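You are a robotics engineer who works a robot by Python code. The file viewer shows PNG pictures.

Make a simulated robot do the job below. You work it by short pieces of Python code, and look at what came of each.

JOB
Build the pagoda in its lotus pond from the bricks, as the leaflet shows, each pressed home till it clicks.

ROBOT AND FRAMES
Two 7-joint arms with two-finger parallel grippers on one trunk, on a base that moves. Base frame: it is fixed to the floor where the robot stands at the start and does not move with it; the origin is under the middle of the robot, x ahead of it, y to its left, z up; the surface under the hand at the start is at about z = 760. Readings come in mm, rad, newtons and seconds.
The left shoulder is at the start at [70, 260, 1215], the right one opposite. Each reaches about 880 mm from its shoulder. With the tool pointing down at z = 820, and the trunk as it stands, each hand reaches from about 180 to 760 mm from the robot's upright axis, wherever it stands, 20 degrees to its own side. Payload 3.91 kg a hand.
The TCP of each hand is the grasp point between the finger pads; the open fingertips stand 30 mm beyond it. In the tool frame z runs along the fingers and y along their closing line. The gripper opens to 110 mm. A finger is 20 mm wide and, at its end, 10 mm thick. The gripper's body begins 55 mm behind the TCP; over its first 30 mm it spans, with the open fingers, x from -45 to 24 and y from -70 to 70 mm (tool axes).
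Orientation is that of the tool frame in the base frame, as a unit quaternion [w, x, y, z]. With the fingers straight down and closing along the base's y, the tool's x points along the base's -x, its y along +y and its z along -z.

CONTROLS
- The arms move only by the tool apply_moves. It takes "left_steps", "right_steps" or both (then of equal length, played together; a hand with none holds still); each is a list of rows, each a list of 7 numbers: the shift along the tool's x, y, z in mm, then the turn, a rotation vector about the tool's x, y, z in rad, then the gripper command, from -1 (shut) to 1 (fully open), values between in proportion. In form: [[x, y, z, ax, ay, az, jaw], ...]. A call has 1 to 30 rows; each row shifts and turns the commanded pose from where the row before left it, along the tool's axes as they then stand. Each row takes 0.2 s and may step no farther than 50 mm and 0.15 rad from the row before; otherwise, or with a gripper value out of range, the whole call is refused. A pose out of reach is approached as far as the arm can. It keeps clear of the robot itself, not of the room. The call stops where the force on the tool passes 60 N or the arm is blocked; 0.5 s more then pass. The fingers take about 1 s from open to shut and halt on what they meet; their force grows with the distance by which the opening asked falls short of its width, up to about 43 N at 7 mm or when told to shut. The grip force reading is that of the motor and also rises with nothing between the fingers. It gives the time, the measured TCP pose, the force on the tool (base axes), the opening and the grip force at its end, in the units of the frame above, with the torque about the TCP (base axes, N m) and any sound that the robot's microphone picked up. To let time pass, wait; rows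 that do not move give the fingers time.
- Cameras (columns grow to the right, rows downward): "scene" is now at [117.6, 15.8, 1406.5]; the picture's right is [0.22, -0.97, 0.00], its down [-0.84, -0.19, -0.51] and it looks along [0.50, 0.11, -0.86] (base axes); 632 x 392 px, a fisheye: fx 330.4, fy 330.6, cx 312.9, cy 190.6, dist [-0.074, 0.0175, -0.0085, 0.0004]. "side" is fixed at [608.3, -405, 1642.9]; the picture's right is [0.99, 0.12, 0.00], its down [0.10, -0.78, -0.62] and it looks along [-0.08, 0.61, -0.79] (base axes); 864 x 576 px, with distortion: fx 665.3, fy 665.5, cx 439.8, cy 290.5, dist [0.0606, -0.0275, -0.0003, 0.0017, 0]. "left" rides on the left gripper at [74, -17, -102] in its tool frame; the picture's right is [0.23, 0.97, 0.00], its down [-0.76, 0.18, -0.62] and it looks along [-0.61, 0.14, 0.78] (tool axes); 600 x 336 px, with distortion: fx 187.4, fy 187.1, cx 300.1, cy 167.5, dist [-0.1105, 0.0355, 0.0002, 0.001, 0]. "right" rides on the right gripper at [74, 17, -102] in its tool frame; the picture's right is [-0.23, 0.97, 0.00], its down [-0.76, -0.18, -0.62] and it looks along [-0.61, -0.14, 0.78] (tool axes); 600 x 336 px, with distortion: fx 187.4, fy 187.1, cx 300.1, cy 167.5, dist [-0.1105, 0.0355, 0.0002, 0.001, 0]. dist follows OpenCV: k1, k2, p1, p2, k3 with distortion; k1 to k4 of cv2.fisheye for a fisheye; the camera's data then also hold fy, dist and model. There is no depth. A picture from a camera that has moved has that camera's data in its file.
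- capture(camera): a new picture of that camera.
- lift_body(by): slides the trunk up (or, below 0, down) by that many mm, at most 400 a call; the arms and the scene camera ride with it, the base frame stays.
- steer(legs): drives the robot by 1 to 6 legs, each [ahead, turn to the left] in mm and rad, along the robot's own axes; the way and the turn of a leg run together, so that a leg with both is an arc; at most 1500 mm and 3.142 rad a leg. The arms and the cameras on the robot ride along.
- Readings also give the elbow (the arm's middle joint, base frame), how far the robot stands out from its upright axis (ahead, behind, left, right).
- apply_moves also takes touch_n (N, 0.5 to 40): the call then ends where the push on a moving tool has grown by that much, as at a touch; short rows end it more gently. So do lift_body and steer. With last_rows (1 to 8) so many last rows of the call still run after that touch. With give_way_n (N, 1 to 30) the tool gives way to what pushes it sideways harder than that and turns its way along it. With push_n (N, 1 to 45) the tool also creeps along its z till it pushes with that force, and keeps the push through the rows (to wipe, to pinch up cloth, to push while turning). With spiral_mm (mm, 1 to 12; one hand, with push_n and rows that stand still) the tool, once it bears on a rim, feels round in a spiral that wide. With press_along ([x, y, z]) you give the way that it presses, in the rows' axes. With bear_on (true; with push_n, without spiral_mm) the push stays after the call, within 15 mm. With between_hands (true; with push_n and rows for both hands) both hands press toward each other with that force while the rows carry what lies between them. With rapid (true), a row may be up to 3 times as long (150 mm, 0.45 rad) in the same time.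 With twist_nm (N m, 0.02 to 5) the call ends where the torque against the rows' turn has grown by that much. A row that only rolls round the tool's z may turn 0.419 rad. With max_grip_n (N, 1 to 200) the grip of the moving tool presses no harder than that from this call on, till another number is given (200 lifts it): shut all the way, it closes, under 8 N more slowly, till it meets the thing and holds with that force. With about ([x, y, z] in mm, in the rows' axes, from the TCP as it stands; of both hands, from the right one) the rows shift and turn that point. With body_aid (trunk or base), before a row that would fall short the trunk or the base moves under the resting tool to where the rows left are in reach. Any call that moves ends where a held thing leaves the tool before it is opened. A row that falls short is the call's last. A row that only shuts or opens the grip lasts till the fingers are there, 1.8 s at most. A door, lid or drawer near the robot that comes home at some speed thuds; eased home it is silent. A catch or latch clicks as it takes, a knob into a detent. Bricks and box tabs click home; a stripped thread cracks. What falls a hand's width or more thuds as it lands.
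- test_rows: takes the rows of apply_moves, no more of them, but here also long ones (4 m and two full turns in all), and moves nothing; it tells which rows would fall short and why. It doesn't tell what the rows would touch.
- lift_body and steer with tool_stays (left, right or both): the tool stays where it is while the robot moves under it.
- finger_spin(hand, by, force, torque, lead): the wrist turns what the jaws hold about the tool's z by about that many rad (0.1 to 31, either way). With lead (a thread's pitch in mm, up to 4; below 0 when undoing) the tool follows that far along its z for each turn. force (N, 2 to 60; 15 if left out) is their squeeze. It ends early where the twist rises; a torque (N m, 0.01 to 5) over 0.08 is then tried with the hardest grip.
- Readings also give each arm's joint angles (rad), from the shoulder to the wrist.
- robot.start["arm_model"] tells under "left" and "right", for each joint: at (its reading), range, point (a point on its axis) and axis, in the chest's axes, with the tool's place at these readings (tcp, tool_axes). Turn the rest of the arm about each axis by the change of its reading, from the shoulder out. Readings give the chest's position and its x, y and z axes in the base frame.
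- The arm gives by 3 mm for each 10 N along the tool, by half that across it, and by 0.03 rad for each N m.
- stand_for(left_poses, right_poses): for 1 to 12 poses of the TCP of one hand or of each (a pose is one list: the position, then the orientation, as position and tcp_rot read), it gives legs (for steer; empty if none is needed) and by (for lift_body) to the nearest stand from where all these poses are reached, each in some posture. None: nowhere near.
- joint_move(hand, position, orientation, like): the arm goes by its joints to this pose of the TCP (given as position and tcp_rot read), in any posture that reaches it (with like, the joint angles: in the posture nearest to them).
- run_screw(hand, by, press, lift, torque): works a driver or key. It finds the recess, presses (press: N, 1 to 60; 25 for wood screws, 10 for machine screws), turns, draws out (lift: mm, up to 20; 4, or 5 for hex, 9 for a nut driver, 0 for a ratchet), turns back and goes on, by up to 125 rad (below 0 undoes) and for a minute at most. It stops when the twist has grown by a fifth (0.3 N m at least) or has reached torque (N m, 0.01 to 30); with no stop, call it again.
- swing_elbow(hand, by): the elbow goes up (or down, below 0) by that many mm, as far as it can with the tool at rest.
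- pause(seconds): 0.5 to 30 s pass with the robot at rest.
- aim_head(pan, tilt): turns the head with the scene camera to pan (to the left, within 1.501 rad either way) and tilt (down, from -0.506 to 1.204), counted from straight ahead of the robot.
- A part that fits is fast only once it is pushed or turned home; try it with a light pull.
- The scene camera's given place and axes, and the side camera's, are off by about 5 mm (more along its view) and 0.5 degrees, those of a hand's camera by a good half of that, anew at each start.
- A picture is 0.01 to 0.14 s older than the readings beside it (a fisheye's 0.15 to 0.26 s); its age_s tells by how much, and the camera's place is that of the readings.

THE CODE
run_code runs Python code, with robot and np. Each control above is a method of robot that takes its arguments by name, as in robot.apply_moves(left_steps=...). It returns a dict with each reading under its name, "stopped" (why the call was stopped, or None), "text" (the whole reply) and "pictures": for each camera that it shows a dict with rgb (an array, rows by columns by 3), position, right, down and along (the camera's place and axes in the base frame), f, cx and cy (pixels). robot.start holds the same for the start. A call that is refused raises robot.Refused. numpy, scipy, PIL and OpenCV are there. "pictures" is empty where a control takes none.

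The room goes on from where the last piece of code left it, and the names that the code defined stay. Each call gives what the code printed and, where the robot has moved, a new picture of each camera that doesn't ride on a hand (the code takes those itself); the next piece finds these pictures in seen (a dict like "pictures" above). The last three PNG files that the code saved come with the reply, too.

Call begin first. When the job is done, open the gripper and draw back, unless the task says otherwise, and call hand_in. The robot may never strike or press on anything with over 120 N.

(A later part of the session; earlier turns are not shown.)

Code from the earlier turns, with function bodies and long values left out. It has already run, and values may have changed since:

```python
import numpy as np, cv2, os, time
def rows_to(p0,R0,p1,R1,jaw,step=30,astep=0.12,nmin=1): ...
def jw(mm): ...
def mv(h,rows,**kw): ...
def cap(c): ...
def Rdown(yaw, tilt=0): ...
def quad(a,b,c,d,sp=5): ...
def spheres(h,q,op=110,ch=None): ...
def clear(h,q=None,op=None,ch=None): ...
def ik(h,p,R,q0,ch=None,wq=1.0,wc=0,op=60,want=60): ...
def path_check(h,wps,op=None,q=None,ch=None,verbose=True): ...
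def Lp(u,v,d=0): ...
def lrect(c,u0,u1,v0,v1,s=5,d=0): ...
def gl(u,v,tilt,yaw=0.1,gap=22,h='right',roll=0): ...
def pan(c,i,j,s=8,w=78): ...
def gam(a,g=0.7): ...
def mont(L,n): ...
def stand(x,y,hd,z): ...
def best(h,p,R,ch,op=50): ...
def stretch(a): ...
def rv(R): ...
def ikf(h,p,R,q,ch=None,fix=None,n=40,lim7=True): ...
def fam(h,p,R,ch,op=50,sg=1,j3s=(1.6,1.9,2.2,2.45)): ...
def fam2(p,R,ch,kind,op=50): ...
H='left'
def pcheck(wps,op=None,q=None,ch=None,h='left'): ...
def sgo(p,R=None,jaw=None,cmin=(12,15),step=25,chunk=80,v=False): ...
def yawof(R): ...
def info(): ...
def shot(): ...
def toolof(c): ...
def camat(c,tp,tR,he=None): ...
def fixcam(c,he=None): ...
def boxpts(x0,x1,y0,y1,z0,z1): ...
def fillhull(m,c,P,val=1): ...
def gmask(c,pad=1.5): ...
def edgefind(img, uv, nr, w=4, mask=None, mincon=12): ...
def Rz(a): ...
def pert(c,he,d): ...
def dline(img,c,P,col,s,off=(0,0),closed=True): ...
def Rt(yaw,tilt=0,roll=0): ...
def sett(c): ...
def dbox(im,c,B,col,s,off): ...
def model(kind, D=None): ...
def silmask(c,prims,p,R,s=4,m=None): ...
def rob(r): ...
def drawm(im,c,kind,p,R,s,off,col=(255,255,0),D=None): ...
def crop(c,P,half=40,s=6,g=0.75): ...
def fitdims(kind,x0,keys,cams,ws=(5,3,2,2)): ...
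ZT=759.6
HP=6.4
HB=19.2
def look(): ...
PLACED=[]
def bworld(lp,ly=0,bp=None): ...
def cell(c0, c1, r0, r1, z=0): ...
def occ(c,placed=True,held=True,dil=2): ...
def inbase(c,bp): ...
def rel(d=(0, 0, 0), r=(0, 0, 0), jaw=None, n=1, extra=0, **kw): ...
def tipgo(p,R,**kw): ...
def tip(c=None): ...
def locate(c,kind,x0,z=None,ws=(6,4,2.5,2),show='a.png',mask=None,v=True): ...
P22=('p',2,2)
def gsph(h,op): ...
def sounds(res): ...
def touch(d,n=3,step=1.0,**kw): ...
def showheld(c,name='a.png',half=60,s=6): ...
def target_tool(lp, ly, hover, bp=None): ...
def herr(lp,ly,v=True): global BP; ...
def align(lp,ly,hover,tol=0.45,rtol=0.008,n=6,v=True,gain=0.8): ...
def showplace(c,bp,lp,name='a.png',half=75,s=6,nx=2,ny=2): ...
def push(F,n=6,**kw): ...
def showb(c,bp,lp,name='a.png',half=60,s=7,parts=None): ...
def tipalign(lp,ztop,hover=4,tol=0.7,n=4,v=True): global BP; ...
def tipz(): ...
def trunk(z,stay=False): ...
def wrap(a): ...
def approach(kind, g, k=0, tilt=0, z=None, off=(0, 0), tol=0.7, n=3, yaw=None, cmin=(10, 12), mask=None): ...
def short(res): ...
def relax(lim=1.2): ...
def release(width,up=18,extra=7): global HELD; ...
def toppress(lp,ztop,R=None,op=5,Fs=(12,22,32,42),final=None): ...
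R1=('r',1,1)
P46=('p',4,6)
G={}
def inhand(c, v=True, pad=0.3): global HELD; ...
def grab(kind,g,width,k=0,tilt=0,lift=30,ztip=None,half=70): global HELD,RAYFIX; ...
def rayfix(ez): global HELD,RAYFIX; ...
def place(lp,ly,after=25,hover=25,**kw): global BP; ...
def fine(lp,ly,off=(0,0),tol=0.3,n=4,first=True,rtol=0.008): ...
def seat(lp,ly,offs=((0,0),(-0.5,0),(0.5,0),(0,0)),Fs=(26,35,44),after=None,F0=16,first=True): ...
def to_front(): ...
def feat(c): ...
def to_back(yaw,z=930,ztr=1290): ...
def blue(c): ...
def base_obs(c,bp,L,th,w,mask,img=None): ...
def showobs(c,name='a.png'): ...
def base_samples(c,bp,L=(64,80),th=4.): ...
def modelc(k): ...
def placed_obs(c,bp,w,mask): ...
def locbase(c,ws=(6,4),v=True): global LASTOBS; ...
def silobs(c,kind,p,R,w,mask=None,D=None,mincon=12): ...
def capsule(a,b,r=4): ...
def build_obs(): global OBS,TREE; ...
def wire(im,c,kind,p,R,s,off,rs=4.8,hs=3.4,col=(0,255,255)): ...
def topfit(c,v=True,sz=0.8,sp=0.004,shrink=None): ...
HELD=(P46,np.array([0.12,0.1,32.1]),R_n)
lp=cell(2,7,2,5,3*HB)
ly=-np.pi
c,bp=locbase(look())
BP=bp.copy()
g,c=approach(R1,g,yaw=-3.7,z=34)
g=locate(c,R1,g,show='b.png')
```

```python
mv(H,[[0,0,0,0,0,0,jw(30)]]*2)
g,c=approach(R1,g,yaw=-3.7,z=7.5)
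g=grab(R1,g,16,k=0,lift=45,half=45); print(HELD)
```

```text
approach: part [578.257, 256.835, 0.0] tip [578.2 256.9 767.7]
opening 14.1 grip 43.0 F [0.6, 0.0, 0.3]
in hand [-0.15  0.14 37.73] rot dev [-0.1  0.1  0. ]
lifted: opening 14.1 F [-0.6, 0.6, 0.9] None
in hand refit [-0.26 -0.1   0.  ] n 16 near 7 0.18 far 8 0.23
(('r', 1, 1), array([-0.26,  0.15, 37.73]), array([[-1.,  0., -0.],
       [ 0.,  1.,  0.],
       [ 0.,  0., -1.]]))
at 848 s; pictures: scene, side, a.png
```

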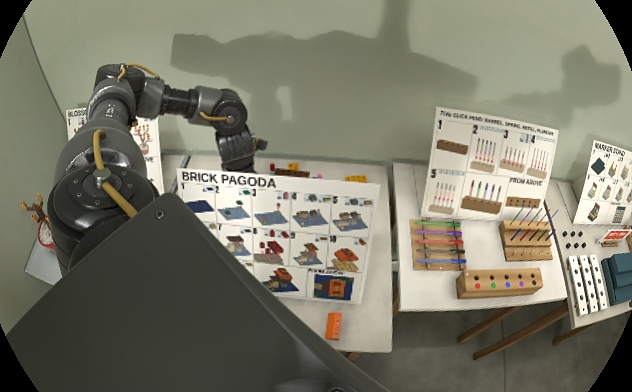

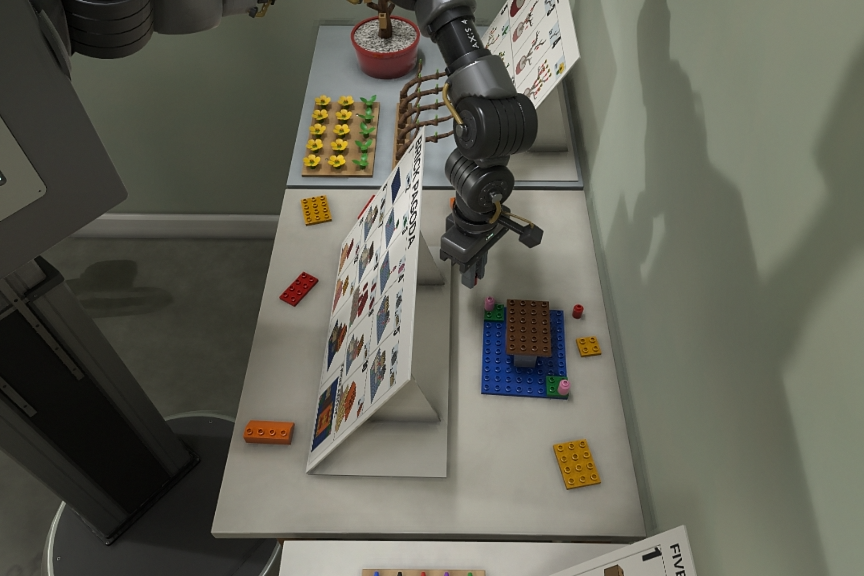

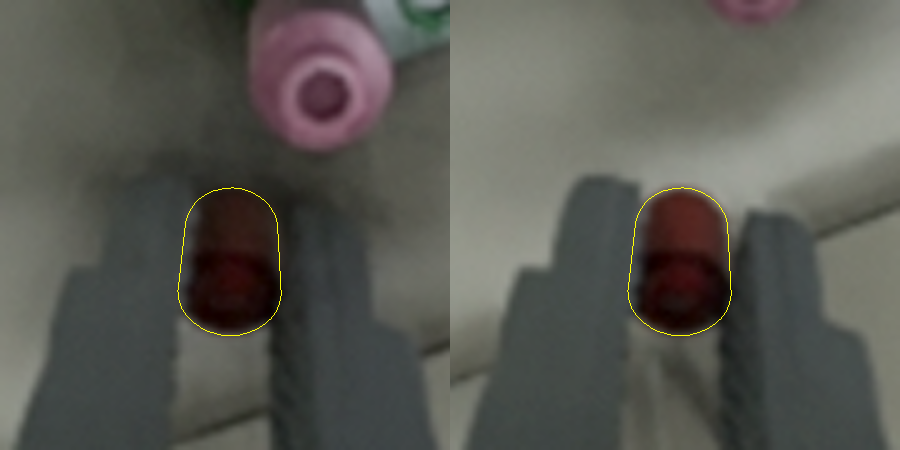

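```python
lp=cell(4,4,2,2,3*HB+HP); ly=-1.5*np.pi; print(lp)
sgo((600,250,910),Rdown(-3.8)); sgo((648,175,910),Rdown(-4.63),v=True)
ck=place(lp,ly,after=12,hover=22,F0=10,Fs=(16,)); print(ck)
```

```text
[-24.   8.  64.]
pos [649.0, 174.1, 909.1] yaw 1.649 clear (77, 96) q [1.3, 1.09, -1.62, 1.61, -1.29, -0.14, -2.01] F [-0.4, 0.5, -0.6] op 14.1 chestz 1297.6
pos [643.8, 172.6, 889.9] yaw 1.630 clear (78, 97) q [1.26, 1.08, -1.63, 1.6, -1.24, -0.16, -2.04] F [-0.1, 0.1, 0.2] op 14.1 chestz 1297.6
base [668.65 167.07] yaw 0.0572 dz 0.01 n [22, 22, 1, 9] 69 res 0.13 0.21 sd [0.12 0.17]
base [668.64 167.07] yaw 0.0574 dz -0.00 n [22, 22, 1, 9] 68 res 0.15 0.21 sd [0.12 0.17]
   err [-0.14 -0.31 22.59] rot mrad [ 3.  -3.5  1.8]
   touch err [-0.8   1.21  5.09] tool [-1.26  0.72] [1.  6.2 0. ]
   touch err [0.11 0.69 5.21] tool [-0.68 -0.15] [-6.7 -4.   0. ]
   touch err [-0.15 -0.52  3.8 ] tool [0.51 0.18] [ 1.7 -2.3  0. ]
   touch err [-0.9  -0.78  5.  ] tool [0.72 0.95] [ 1.5 -2.6  0. ]
   touch err [-0.39 -0.05  5.  ] tool [0.03 0.39] [ 1.4 -3.   0. ]
try (0, 0) F [0.3, 1.4, 9.8] T [0.03, -0.01, 0.02] ['heard: click']  err [-0.2  -0.6   0.83] tool [0.58 0.24] [ 2.8 -3.2 12.3]
after F [0.0, 2.0, 12.3] T [0.03, 0.06, 0.0] []  err [-0.26 -0.62  0.73] tool [0.6 0.3]
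True
at 871 s; pictures: scene, side, b.png, a.png
```

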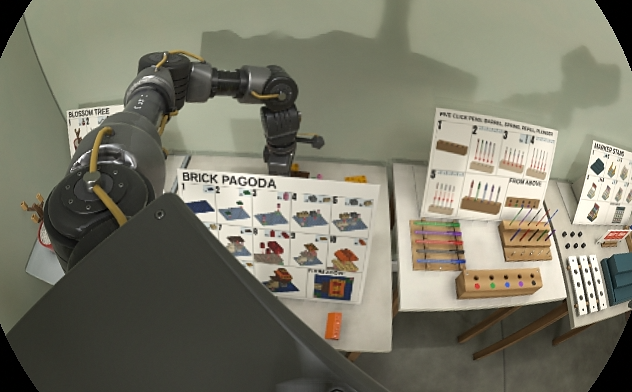

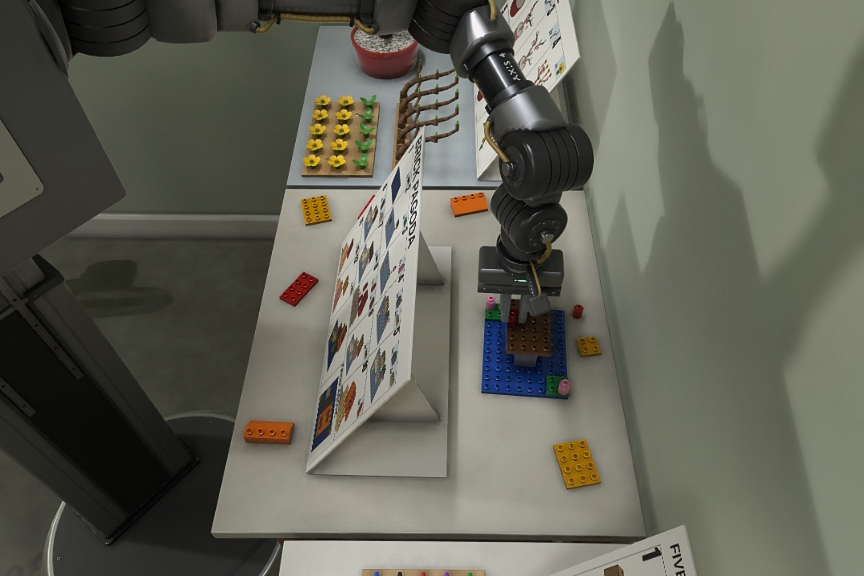

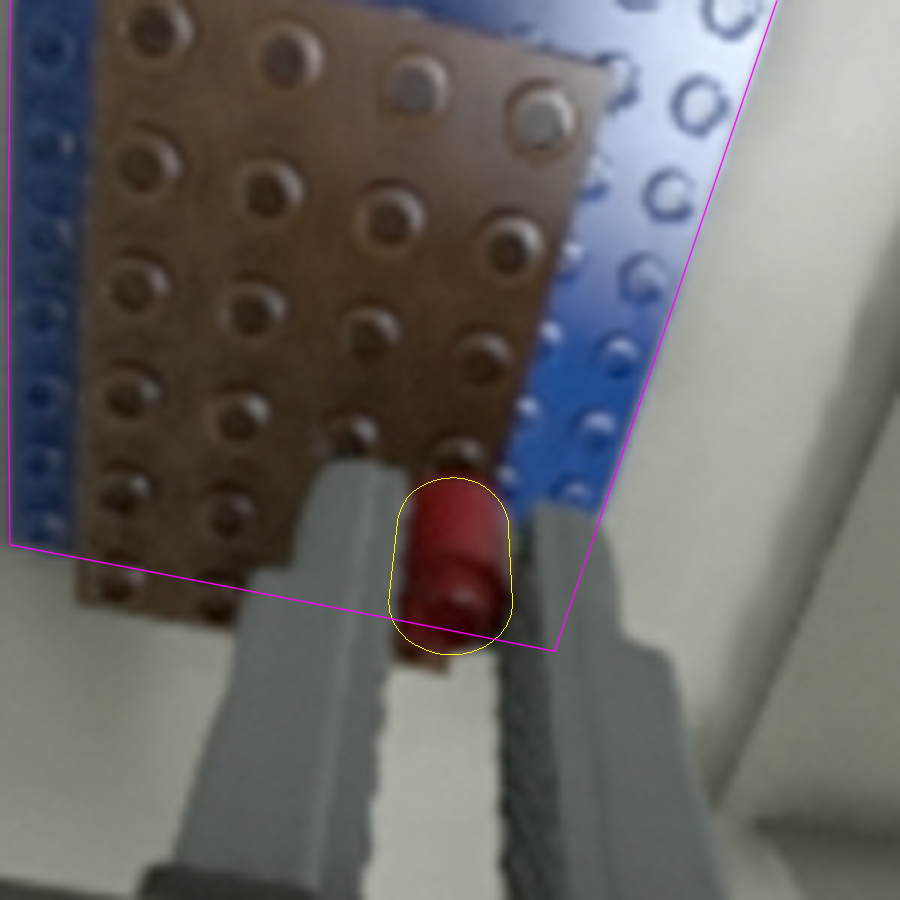

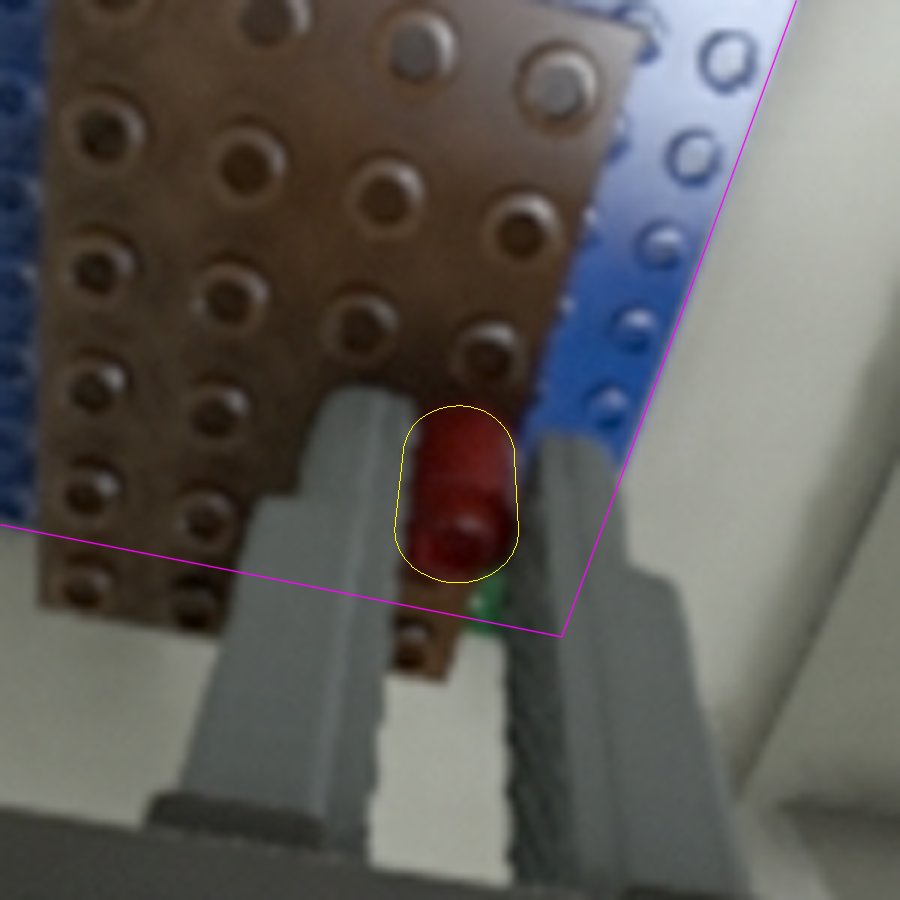

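```python
release(16,up=35); PLACED.append(('redrA',R1,lp,0))
sgo((655,200,935),Rdown(-4.0),jaw=jw(36)); sgo((655,220,935),Rdown(-2.0)); sgo((690,240,920),Rdown(-0.3,0.1),v=True)
for yaw in (0.12,-0.2,-0.5):
  for t in (0.0,0.1,0.15,0.2):
    R=Rdown(yaw,t); p=np.array([750.7,248.1,ZT+7.5])-30*R[:,2]
    print(yaw,t,pcheck([(p+[-5,0,70],R),(p,R)],36))
```

```text
release [-0.24 -0.41  0.37] F [0.1, 0.1, -0.3] T [0.0, 0.0, 0.01] [] 
up F [-0.7, -0.6, 0.0] T [-0.02, 0.0, 0.01] [] 
pos [691.5, 240.8, 920.3] yaw -0.297 clear (76, 72) q [1.25, 1.23, -1.51, 1.52, -1.24, -0.14, 2.09] F [0.1, -0.3, -0.3] op 36.3 chestz 1295.0
0.12 0.0 [([15, 1], 0.0, [1.21, 0.98, -1.54, 0.93, -1.23, 0.0, 2.19]), ([10, 0], 0.1, [1.1, 0.83, -1.6, 0.63, -1.09, 0.11, 2.07])]
0.12 0.1 [([26, 25], 0.0, [1.17, 1.06, -1.52, 1.13, -1.14, -0.11, 2.29]), ([21, 24], 0.0, [1.06, 0.94, -1.56, 0.9, -0.99, -0.05, 2.2])]
0.12 0.15 [([31, 37], 0.0, [1.16, 1.09, -1.52, 1.21, -1.1, -0.17, 2.32]), ([26, 36], 0.0, [1.04, 0.98, -1.55, 1.0, -0.94, -0.11, 2.24])]
0.12 0.2 [([36, 48], 0.0, [1.14, 1.12, -1.51, 1.28, -1.06, -0.23, 2.35]), ([31, 47], 0.0, [1.03, 1.01, -1.55, 1.08, -0.89, -0.17, 2.27])]
-0.2 0.0 [([17, 2], 0.0, [1.23, 0.98, -1.59, 0.94, -1.21, 0.02, 1.88]), ([12, 1], 0.0, [1.11, 0.83, -1.64, 0.65, -1.07, 0.13, 1.78])]
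-0.2 0.1 [([27, 26], 0.0, [1.19, 1.07, -1.55, 1.13, -1.11, -0.07, 1.97]), ([22, 25], 0.0, [1.07, 0.95, -1.59, 0.91, -0.96, 0.0, 1.88])]
-0.2 0.15 [([32, 38], 0.0, [1.16, 1.11, -1.54, 1.21, -1.05, -0.11, 1.99]), ([27, 36], 0.0, [1.05, 1.0, -1.58, 1.0, -0.9, -0.05, 1.92])]
-0.2 0.2 [([37, 49], 0.0, [1.14, 1.15, -1.54, 1.28, -1.0, -0.15, 2.02]), ([32, 48], 0.0, [1.02, 1.03, -1.58, 1.08, -0.84, -0.1, 1.95])]
-0.5 0.0 [([13, 3], 0.0, [1.24, 0.98, -1.63, 0.95, -1.2, 0.04, 1.6]), ([8, 2], 0.0, [1.12, 0.83, -1.68, 0.66, -1.06, 0.15, 1.5])]
-0.5 0.1 [([22, 25], 0.0, [1.2, 1.08, -1.59, 1.12, -1.09, -0.02, 1.66]), ([17, 23], 0.0, [1.08, 0.96, -1.62, 0.89, -0.94, 0.06, 1.58])]
-0.5 0.15 [([26, 36], 0.0, [1.18, 1.12, -1.57, 1.19, -1.03, -0.04, 1.68]), ([21, 33], 0.0, [1.06, 1.0, -1.61, 0.98, -0.87, 0.02, 1.61])]
-0.5 0.2 [([30, 46], 0.0, [1.15, 1.16, -1.56, 1.26, -0.96, -0.07, 1.69]), ([25, 42], 0.0, [1.03, 1.04, -1.6, 1.05, -0.81, -0.0, 1.63])]
at 887 s; pictures: scene, side
```

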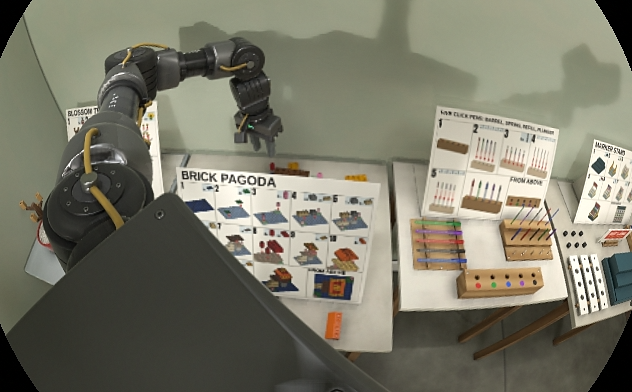

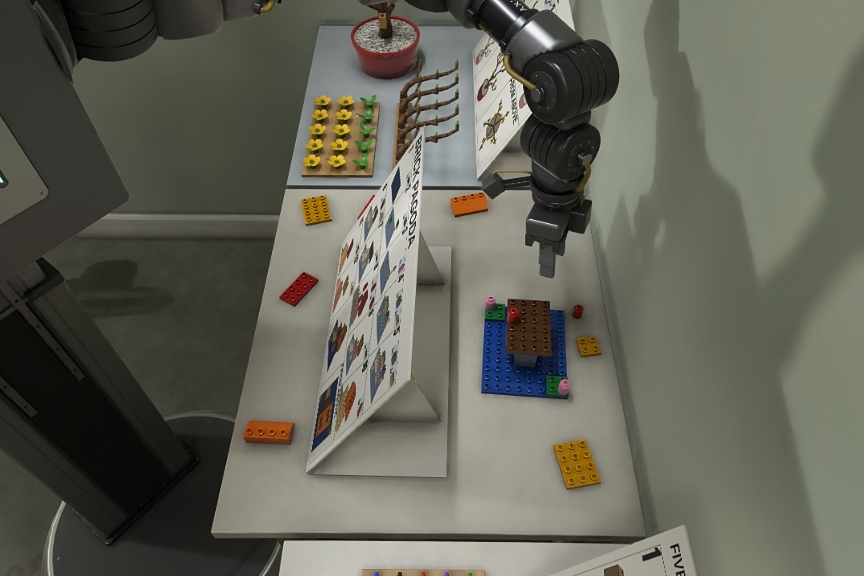

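```python
tipgo((742,250,ZT+85),Rdown(0.08,0.15),v=True)
c=look(); g=locate(c,R1,(750.7,248.1,0),show='a.png',ws=(8,6,4,2.5,2))
g,c=approach(R1,g,yaw=0.08,tilt=0.15,z=34); g=locate(c,R1,g,show='b.png'); info()
```

```text
pos [737.2, 248.1, 874.7] yaw 0.076 clear (35, 41) q [1.16, 1.12, -1.5, 1.26, -1.12, -0.18, 2.3] F [-0.4, 0.0, -0.2] op 36.3 chestz 1295.0
part [750.123, 247.691, 0.0] n 74 res 0.16
approach: part [750.231, 247.693, 0.0] tip [749.8 247.4 794.3]
part [750.232, 247.693, 0.0] n 71 res 0.21
pos [745.2, 247.4, 825.1] yaw 0.078 clear (27, 35) q [1.07, 1.03, -1.5, 1.09, -1.01, -0.14, 2.22] F [0.2, 0.2, -0.2] op 36.3 chestz 1295.0
at 892 s; pictures: scene, side, a.png, b.png
```

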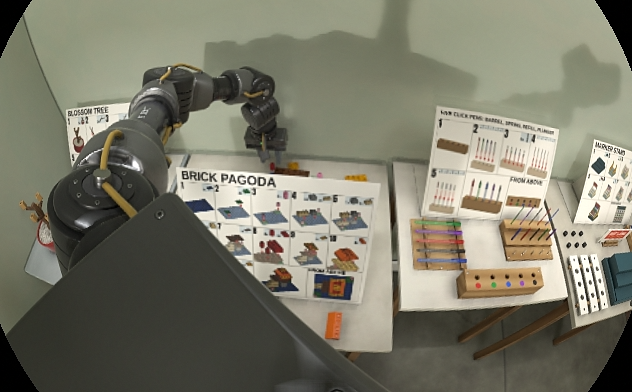

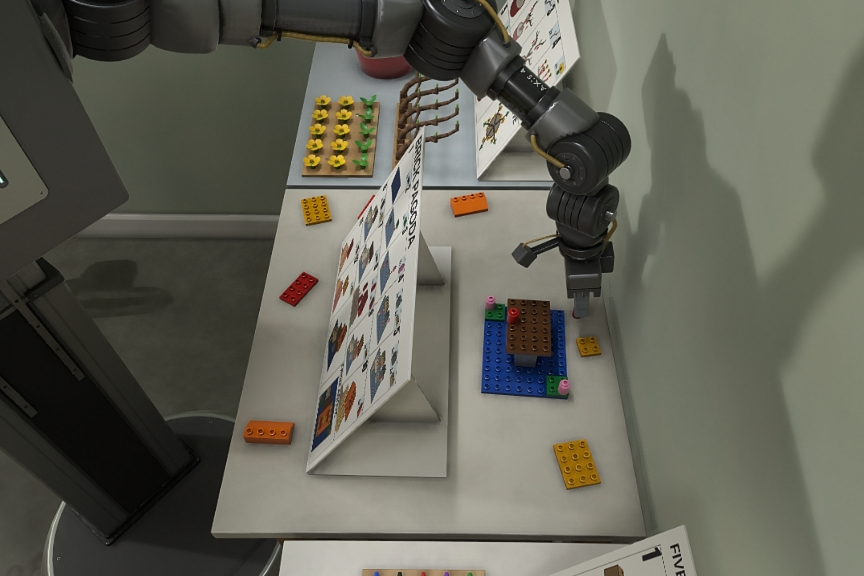

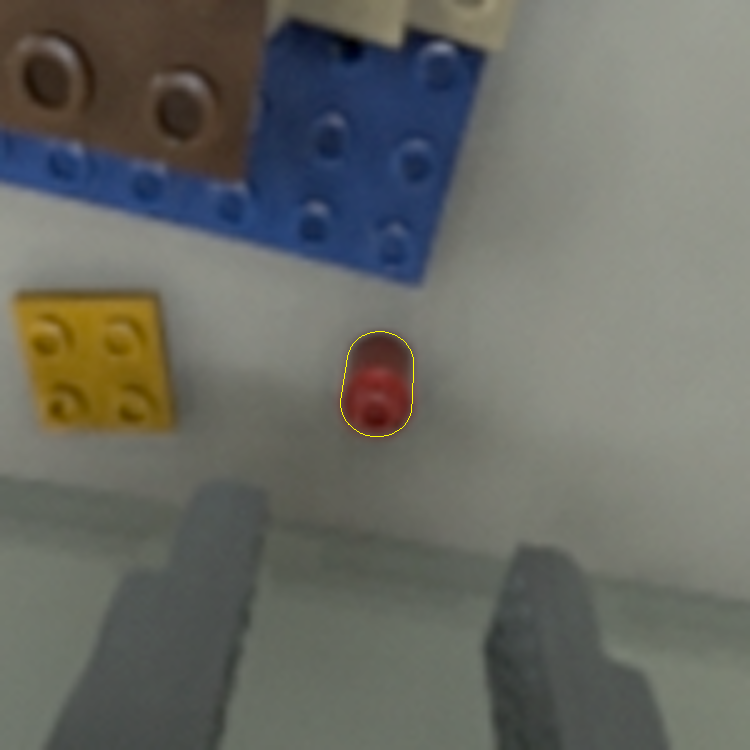

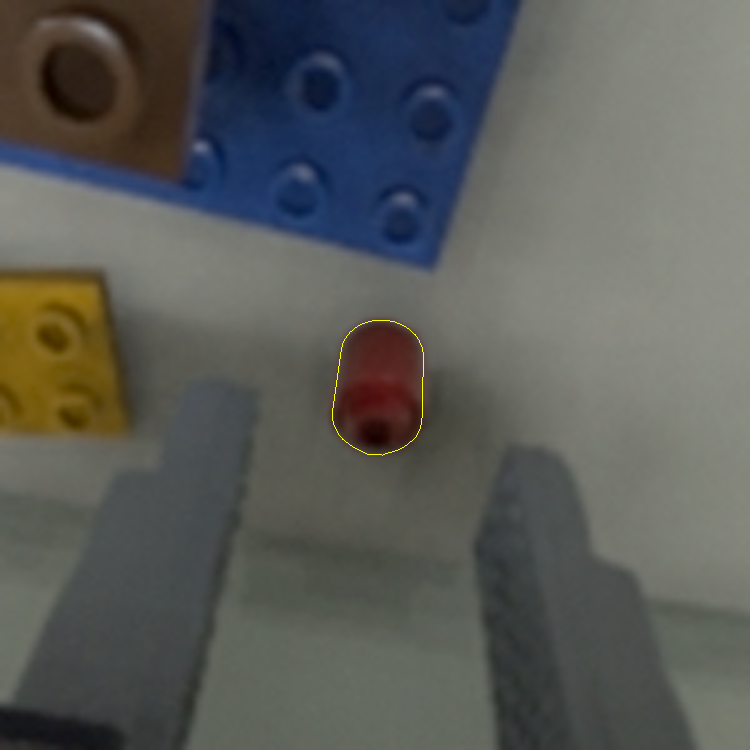

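```python
G['redrB']=g.copy()
gy=locate(c,P22,(768.3,187.0,0.276),show='a.png')
print([j['range'] for j in robot.start['arm_model']['left']['joints']] if 'joints' in robot.start['arm_model']['left'] else robot.start['arm_model']['left'])
for t in (0.15,0.2,0.25):
    R=Rdown(gy[2],t); p=np.array([gy[0],gy[1],ZT+2])-30*R[:,2]
    print(t,pcheck([(p+[-5,0,60],R),(p,R)],50), 'cam',p+R@[74,-17,-102], 'body',p+R@[24,0,-55])
```

```text
part [768.182, 186.742, 0.275] n 39 res 0.36
{'at': [-0.5976, 2.4398, 0.44611, 1.84813, -1.02538, 0.56008, 2.46475], 'range': [[-1.15192, 2.96706], [-0.40143, 2.56563], [-2.56563, 2.56563], [0.03491, 2.51327], [-1.46608, 1.46608], [-2.00713, 2.00713], [-3.00197, 3.00197]], 'point': [[69.8, 187.6, 0.1], [69.8, 259.9, 0.1], [118.6, 333.2, 71.8], [260.3, 494.0, 230.5], [455.0, 395.9, 144.9], [487.1, 421.7, 79.3], [487.1, 421.7, 24.3]], 'axis': [[0.0, -1.0, -0.0002], [0.8267, 0.0001, -0.5626], [-0.4296, -0.6455, -0.6314], [0.029, 0.689, -0.7241], [-0.6603, -0.5307, -0.5314], [-0.6265, 0.7794, 0.0001], [-0.0001, -0.0002, 1.0]], 'slides': [False, False, False, False, False, False, False], 'tcp': [487.1, 421.8, -110.7], 'tool_axes': [[-1.0, -0.0002, -0.0001], [-0.0002, 1.0, 0.0002], [0.0001, 0.0002, -1.0]]}
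0.15 [([21, 23], 0.0, [1.15, 0.91, -1.46, 1.04, -1.15, -0.22, 2.48]), ([16, 22], 0.0, [1.07, 0.8, -1.5, 0.82, -1.01, -0.16, 2.37])] cam [683.4  145.15 881.06] body [733.12 176.85 842.06]
0.2 [([26, 33], 0.0, [1.13, 0.94, -1.46, 1.12, -1.12, -0.29, 2.52]), ([21, 33], 0.0, [1.05, 0.84, -1.49, 0.92, -0.98, -0.23, 2.42])] cam [677.76 143.56 876.27] body [729.29 175.77 840.14]
0.25 [([28, 37], 0.0, [1.12, 0.96, -1.46, 1.19, -1.09, -0.35, 2.55]), ([26, 43], 0.0, [1.03, 0.86, -1.49, 0.99, -0.94, -0.3, 2.45])] cam [672.37 142.03 871.19] body [725.56 174.71 838.02]
at 892 s; pictures: a.png
```

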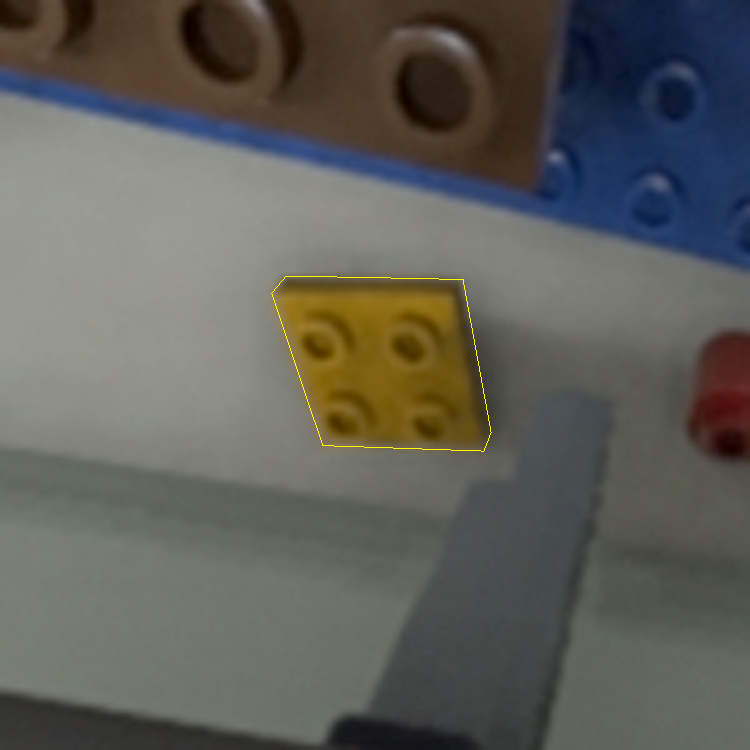

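```python
rel((0,0,20),jaw=jw(46),n=2)
gy,c=approach(P22,gy,tilt=0.18,z=45); info()
gy,c=approach(P22,gy,tilt=0.18,z=18)
gy,c=approach(P22,gy,tilt=0.18,z=6.5); gy=locate(c,P22,gy,show='a.png'); info()
```

```text
approach: part [767.973, 186.934, 0.285] tip [767.9 186.5 805.5]
pos [761.7, 184.8, 835.3] yaw 0.276 clear (19, 27) q [1.13, 0.89, -1.5, 1.02, -1.08, -0.23, 2.47] F [-0.8, -0.6, -0.4] op 46.5 chestz 1295.3
approach: part [767.271, 186.598, 0.271] tip [767.7 187.  776.8]
approach: part [768.146, 186.682, 0.283] tip [767.8 187.5 767.3]
part [768.146, 186.68, 0.284] n 57 res 0.20
pos [761.7, 185.7, 797.6] yaw 0.270 clear (20, 30) q [1.06, 0.84, -1.5, 0.91, -1.0, -0.21, 2.41] F [-0.7, -1.8, -0.2] op 46.5 chestz 1295.3
at 899 s; pictures: scene, side, a.png
```

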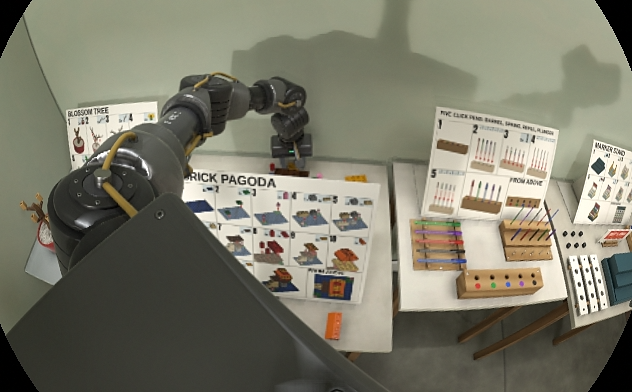

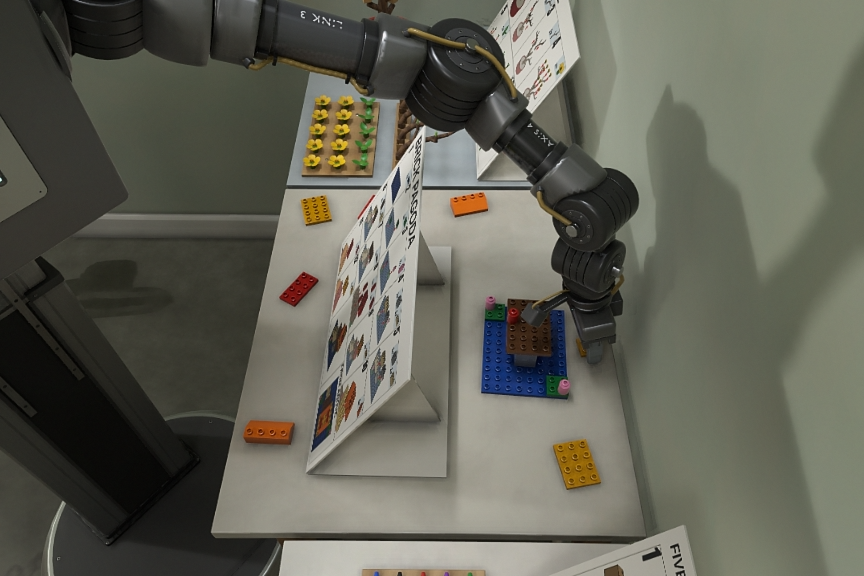

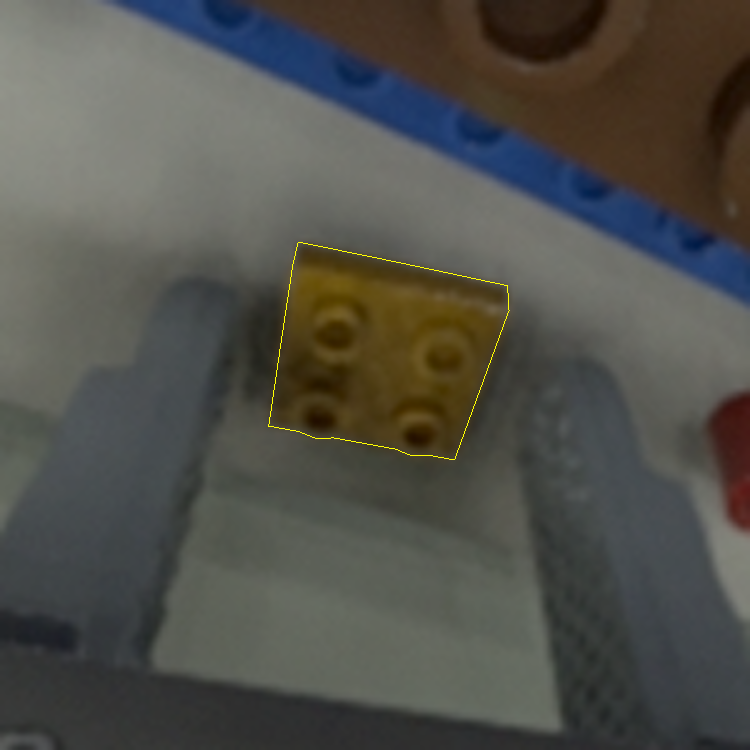

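```python
res=touch(9,3); print(short(res)); F=relax(0.8); c=look(); print(F,'tip',tip(c))
rel((0,0,0.8),extra=1); c=look(); print('tip',tip(c))
gy=grab(P22,gy,32,tilt=0.18,lift=35,half=50); print(HELD); info()
```

```text
F [0.7, 0.3, -0.8] T [-0.02, -0.03, 0.02] [] stopped in row 9 (left hand): the force on the tool changed by as much as was asked; the c
[0.14 0.04 0.75] tip [768.03 187.37 762.03]
tip [767.83 187.57 761.36]
opening 30.4 grip 43.1 F [-0.4, 0.6, 1.0]
part [765.168, 189.175, 0.272] n 22 res 0.30
in hand [ 1.47  2.7  31.51] rot dev [-1.1  2.3 -2.4]
lifted: opening 30.4 F [0.5, 0.2, -0.3] None
in hand refit [ 1.63  0.02 -0.  ] n 25 near 10 0.24 far 12 0.88
(('p', 2, 2), array([ 1.63,  0.15, 31.51]), array([[-0.98,  0.  , -0.18],
       [ 0.  ,  1.  ,  0.  ],
       [ 0.18,  0.  , -0.98]]))
pos [762.5, 185.2, 827.7] yaw 0.270 clear (20, 28) q [1.1, 0.88, -1.47, 1.0, -1.07, -0.25, 2.44] F [0.5, 0.2, -0.3] op 30.4 chestz 1295.3
at 905 s; pictures: scene, side, a.png
```

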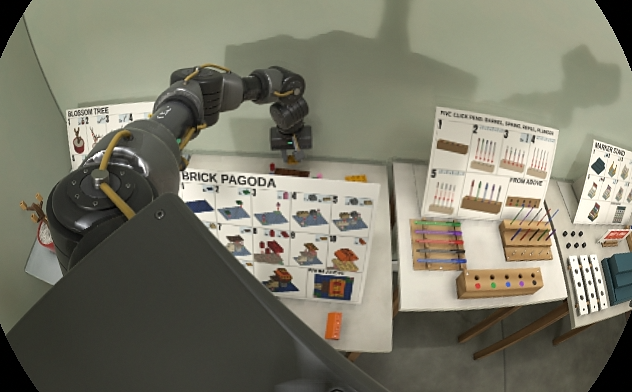

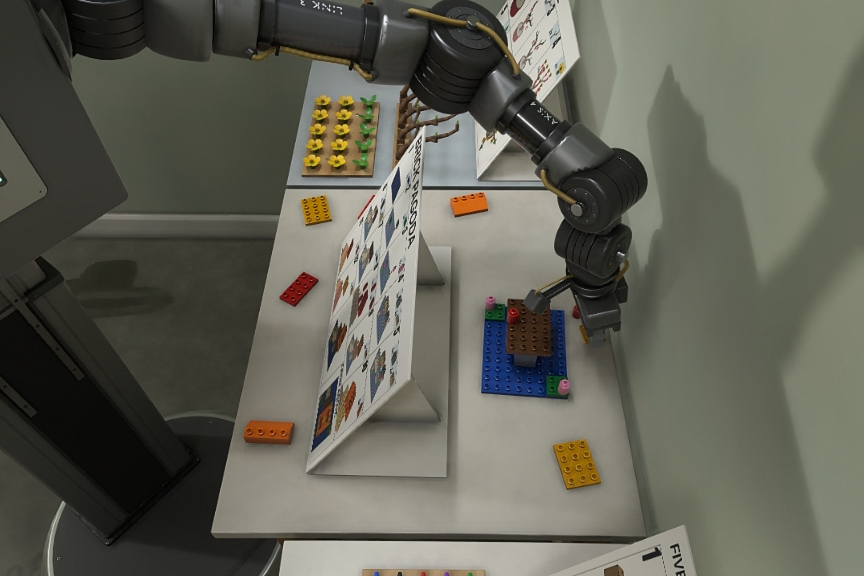

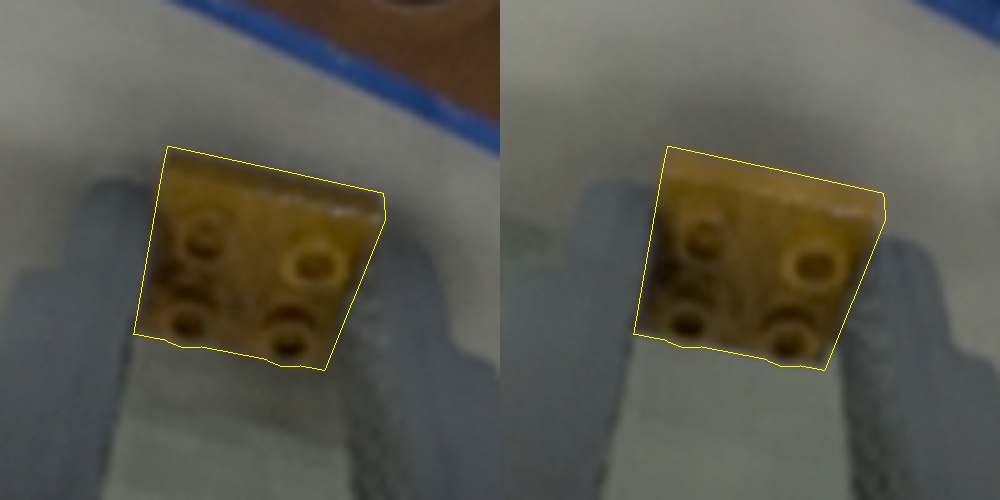

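```python
sgo((750,195,905),Rdown(0.2,0.18)); sgo((690,300,905),Rdown(-0.3,0.18),v=True)
Rp=Rz(-0.6); Rt=Rp@HELD[2].T; pp=np.array([650,360,ZT+8])-Rt@HELD[1]
sgo(pp+[0,0,40],Rt); sgo(pp,Rt,v=True)
res=touch(12,2.5,0.8); print(short(res))
release(32,up=40,extra=12)
c=look(); G['yel22']=locate(c,P22,(650,360,-0.6),show='a.png')
```

```text
pos [691.7, 300.1, 905.8] yaw -0.307 clear (78, 86) q [1.12, 1.36, -1.47, 1.53, -1.05, -0.14, 1.94] F [0.3, -0.4, -0.8] op 30.4 chestz 1294.7
pos [646.6, 361.1, 799.9] yaw -0.599 clear (90, 68) q [0.83, 1.37, -1.59, 1.41, -0.63, -0.02, 1.54] F [0.2, -0.4, -0.2] op 30.4 chestz 1294.7
F [-0.1, 0.1, 0.9] T [0.0, -0.01, 0.05] [] stopped in row 12 (left hand): the force on the tool changed by as much as was asked; the 
release [-0.03  0.33  0.22] F [-0.2, -0.2, -0.2] T [0.01, 0.0, -0.01] [] 
up F [0.6, -0.1, 0.3] T [-0.03, 0.02, -0.01] [] 
part [651.216, 358.853, -0.599] n 55 res 0.19
at 918 s; pictures: scene, side, a.png
```

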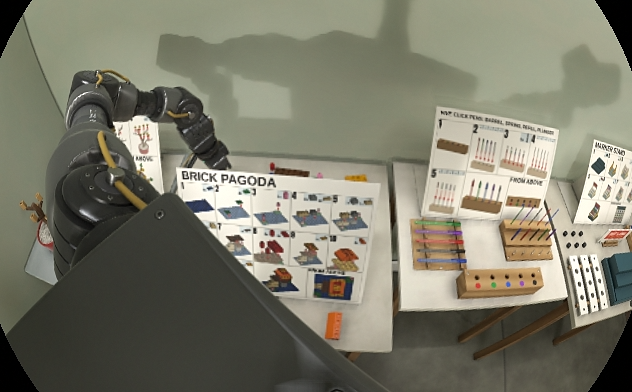

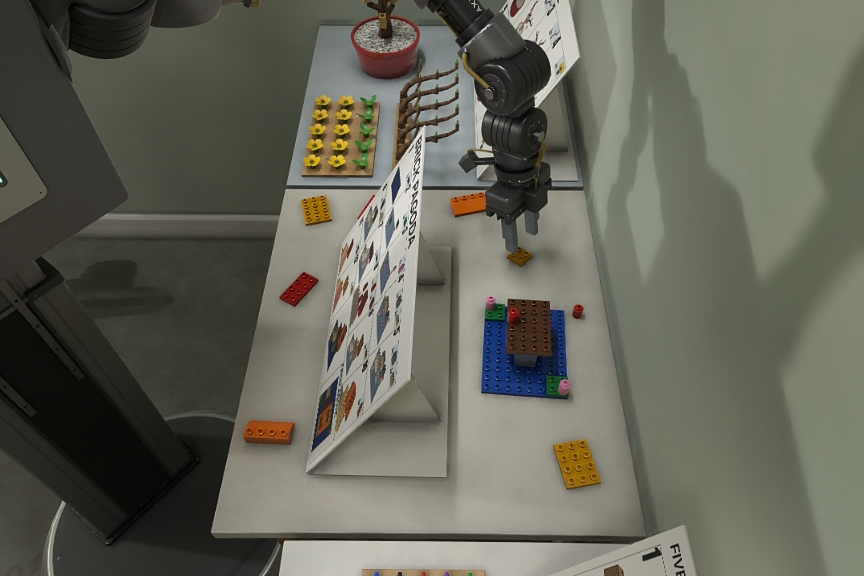

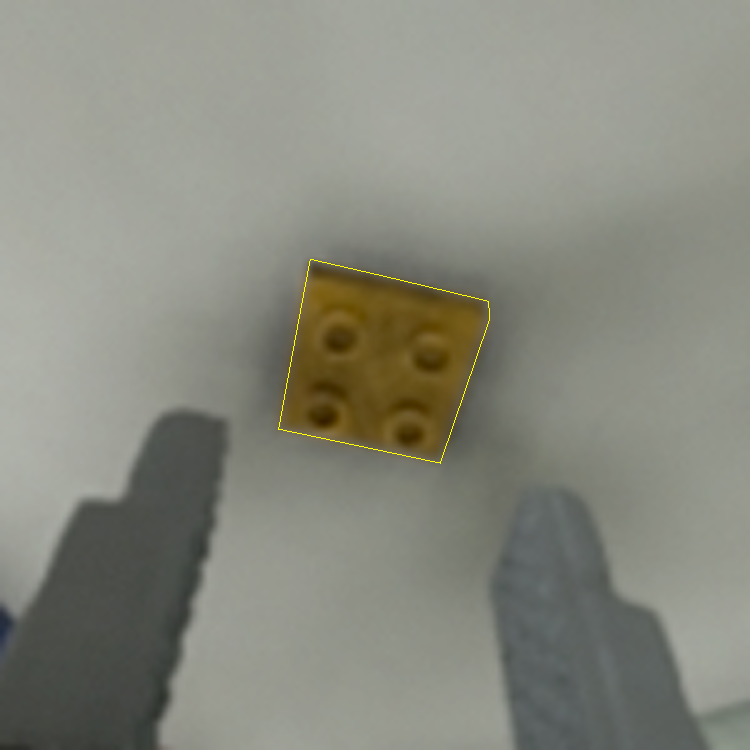

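```python
sgo((690,320,890),Rdown(-0.2,0.15),jaw=jw(32))
tipgo((744,250,ZT+85),Rdown(0.08,0.15),v=True)
g=G['redrB']
g,c=approach(R1,g,yaw=0.08,tilt=0.15,z=34)
g,c=approach(R1,g,yaw=0.08,tilt=0.15,z=8)
g=grab(R1,g,16,k=0,tilt=0.15,lift=45,half=45); print(HELD); info()
```

```text
pos [739.9, 251.6, 874.8] yaw 0.076 clear (32, 37) q [1.13, 1.11, -1.43, 1.24, -1.14, -0.2, 2.27] F [0.0, 0.2, 0.5] op 31.4 chestz 1293.7
approach: part [750.359, 247.322, 0.0] tip [750.  246.7 792.5]
approach: part [750.727, 247.222, 0.0] tip [750.8 247.4 768.2]
opening 14.3 grip 43.2 F [-0.1, -0.6, 1.1]
in hand [ 0.87 -0.67 39.85] rot dev [-1.6  1.6  0.2]
lifted: opening 14.3 F [0.0, 0.3, -0.4] None
in hand refit [ 1.64  0.02 -0.  ] n 13 near 8 0.06 far 3 0.61
(('r', 1, 1), array([ 1.64,  0.15, 39.85]), array([[-0.99,  0.  , -0.15],
       [ 0.  ,  1.  ,  0.  ],
       [ 0.15,  0.  , -0.99]]))
pos [746.5, 247.1, 842.9] yaw 0.074 clear (26, 32) q [1.06, 1.05, -1.41, 1.13, -1.08, -0.19, 2.21] F [0.0, 0.3, -0.4] op 14.3 chestz 1293.8
at 927 s; pictures: scene, side, a.png
```

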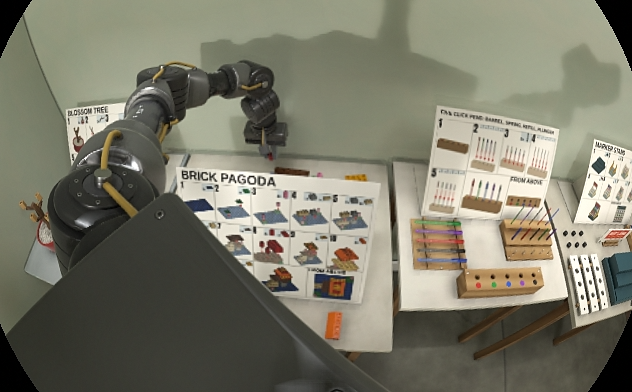

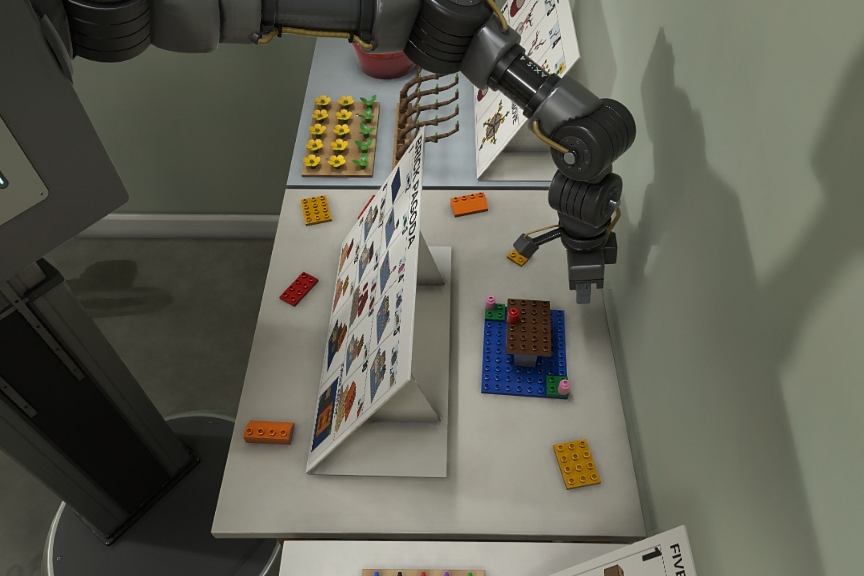

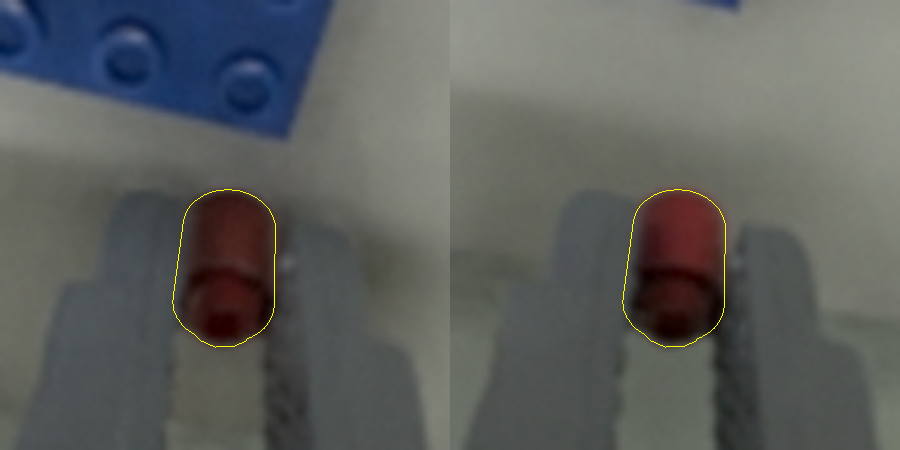

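```python
lp=cell(4,4,5,5,3*HB+HP); ly=-1.5*np.pi; print(lp)
sgo((735,245,920),Rdown(0.0,0.15)); sgo((660,220,935),Rdown(-1.0,0.15)); sgo((660,200,935),Rdown(-3.0,0.15)); sgo((670,180,935),Rdown(-4.63,0.15),v=True)
ck=place(lp,ly,after=12,hover=22,F0=10,Fs=(16,)); print(ck)
```

```text
[24.  8. 64.]
pos [672.7, 180.8, 934.0] yaw 1.652 clear (71, 83) q [1.66, 0.95, -2.13, 1.53, -1.23, 0.02, -1.93] F [-0.4, -0.1, -0.8] op 14.3 chestz 1302.1
pos [692.6, 172.8, 892.6] yaw 1.631 clear (52, 67) q [1.55, 0.87, -2.14, 1.37, -1.13, 0.03, -2.01] F [-0.5, -0.2, 0.6] op 14.3 chestz 1302.1
base [668.43 167.51] yaw 0.0491 dz -0.70 n [22, 6, 0, 7] 73 res 0.10 0.26 sd [0.13 0.15]
base [668.4 167.5] yaw 0.0497 dz -0.68 n [22, 6, 0, 7] 72 res 0.11 0.27 sd [0.13 0.15]
   err [ 0.68  0.54 22.24] rot mrad [-4.5 -4.3 10.9]
   touch err [0.19 0.23 2.97] tool [-0.22 -0.2 ] [4. 7. 0.]
try (0, 0) F [-0.5, 2.7, 9.6] T [0.03, 0.02, 0.02] ['heard: click']  err [ 0.29  0.36 -0.37] tool [-0.34 -0.31] [ 3.9  3.4 16.3]
after F [-1.0, 1.9, 10.7] T [0.04, 0.07, 0.02] []  err [ 0.32  0.34 -0.33] tool [-0.32 -0.34]
True
at 949 s; pictures: scene, side, b.png, a.png
```

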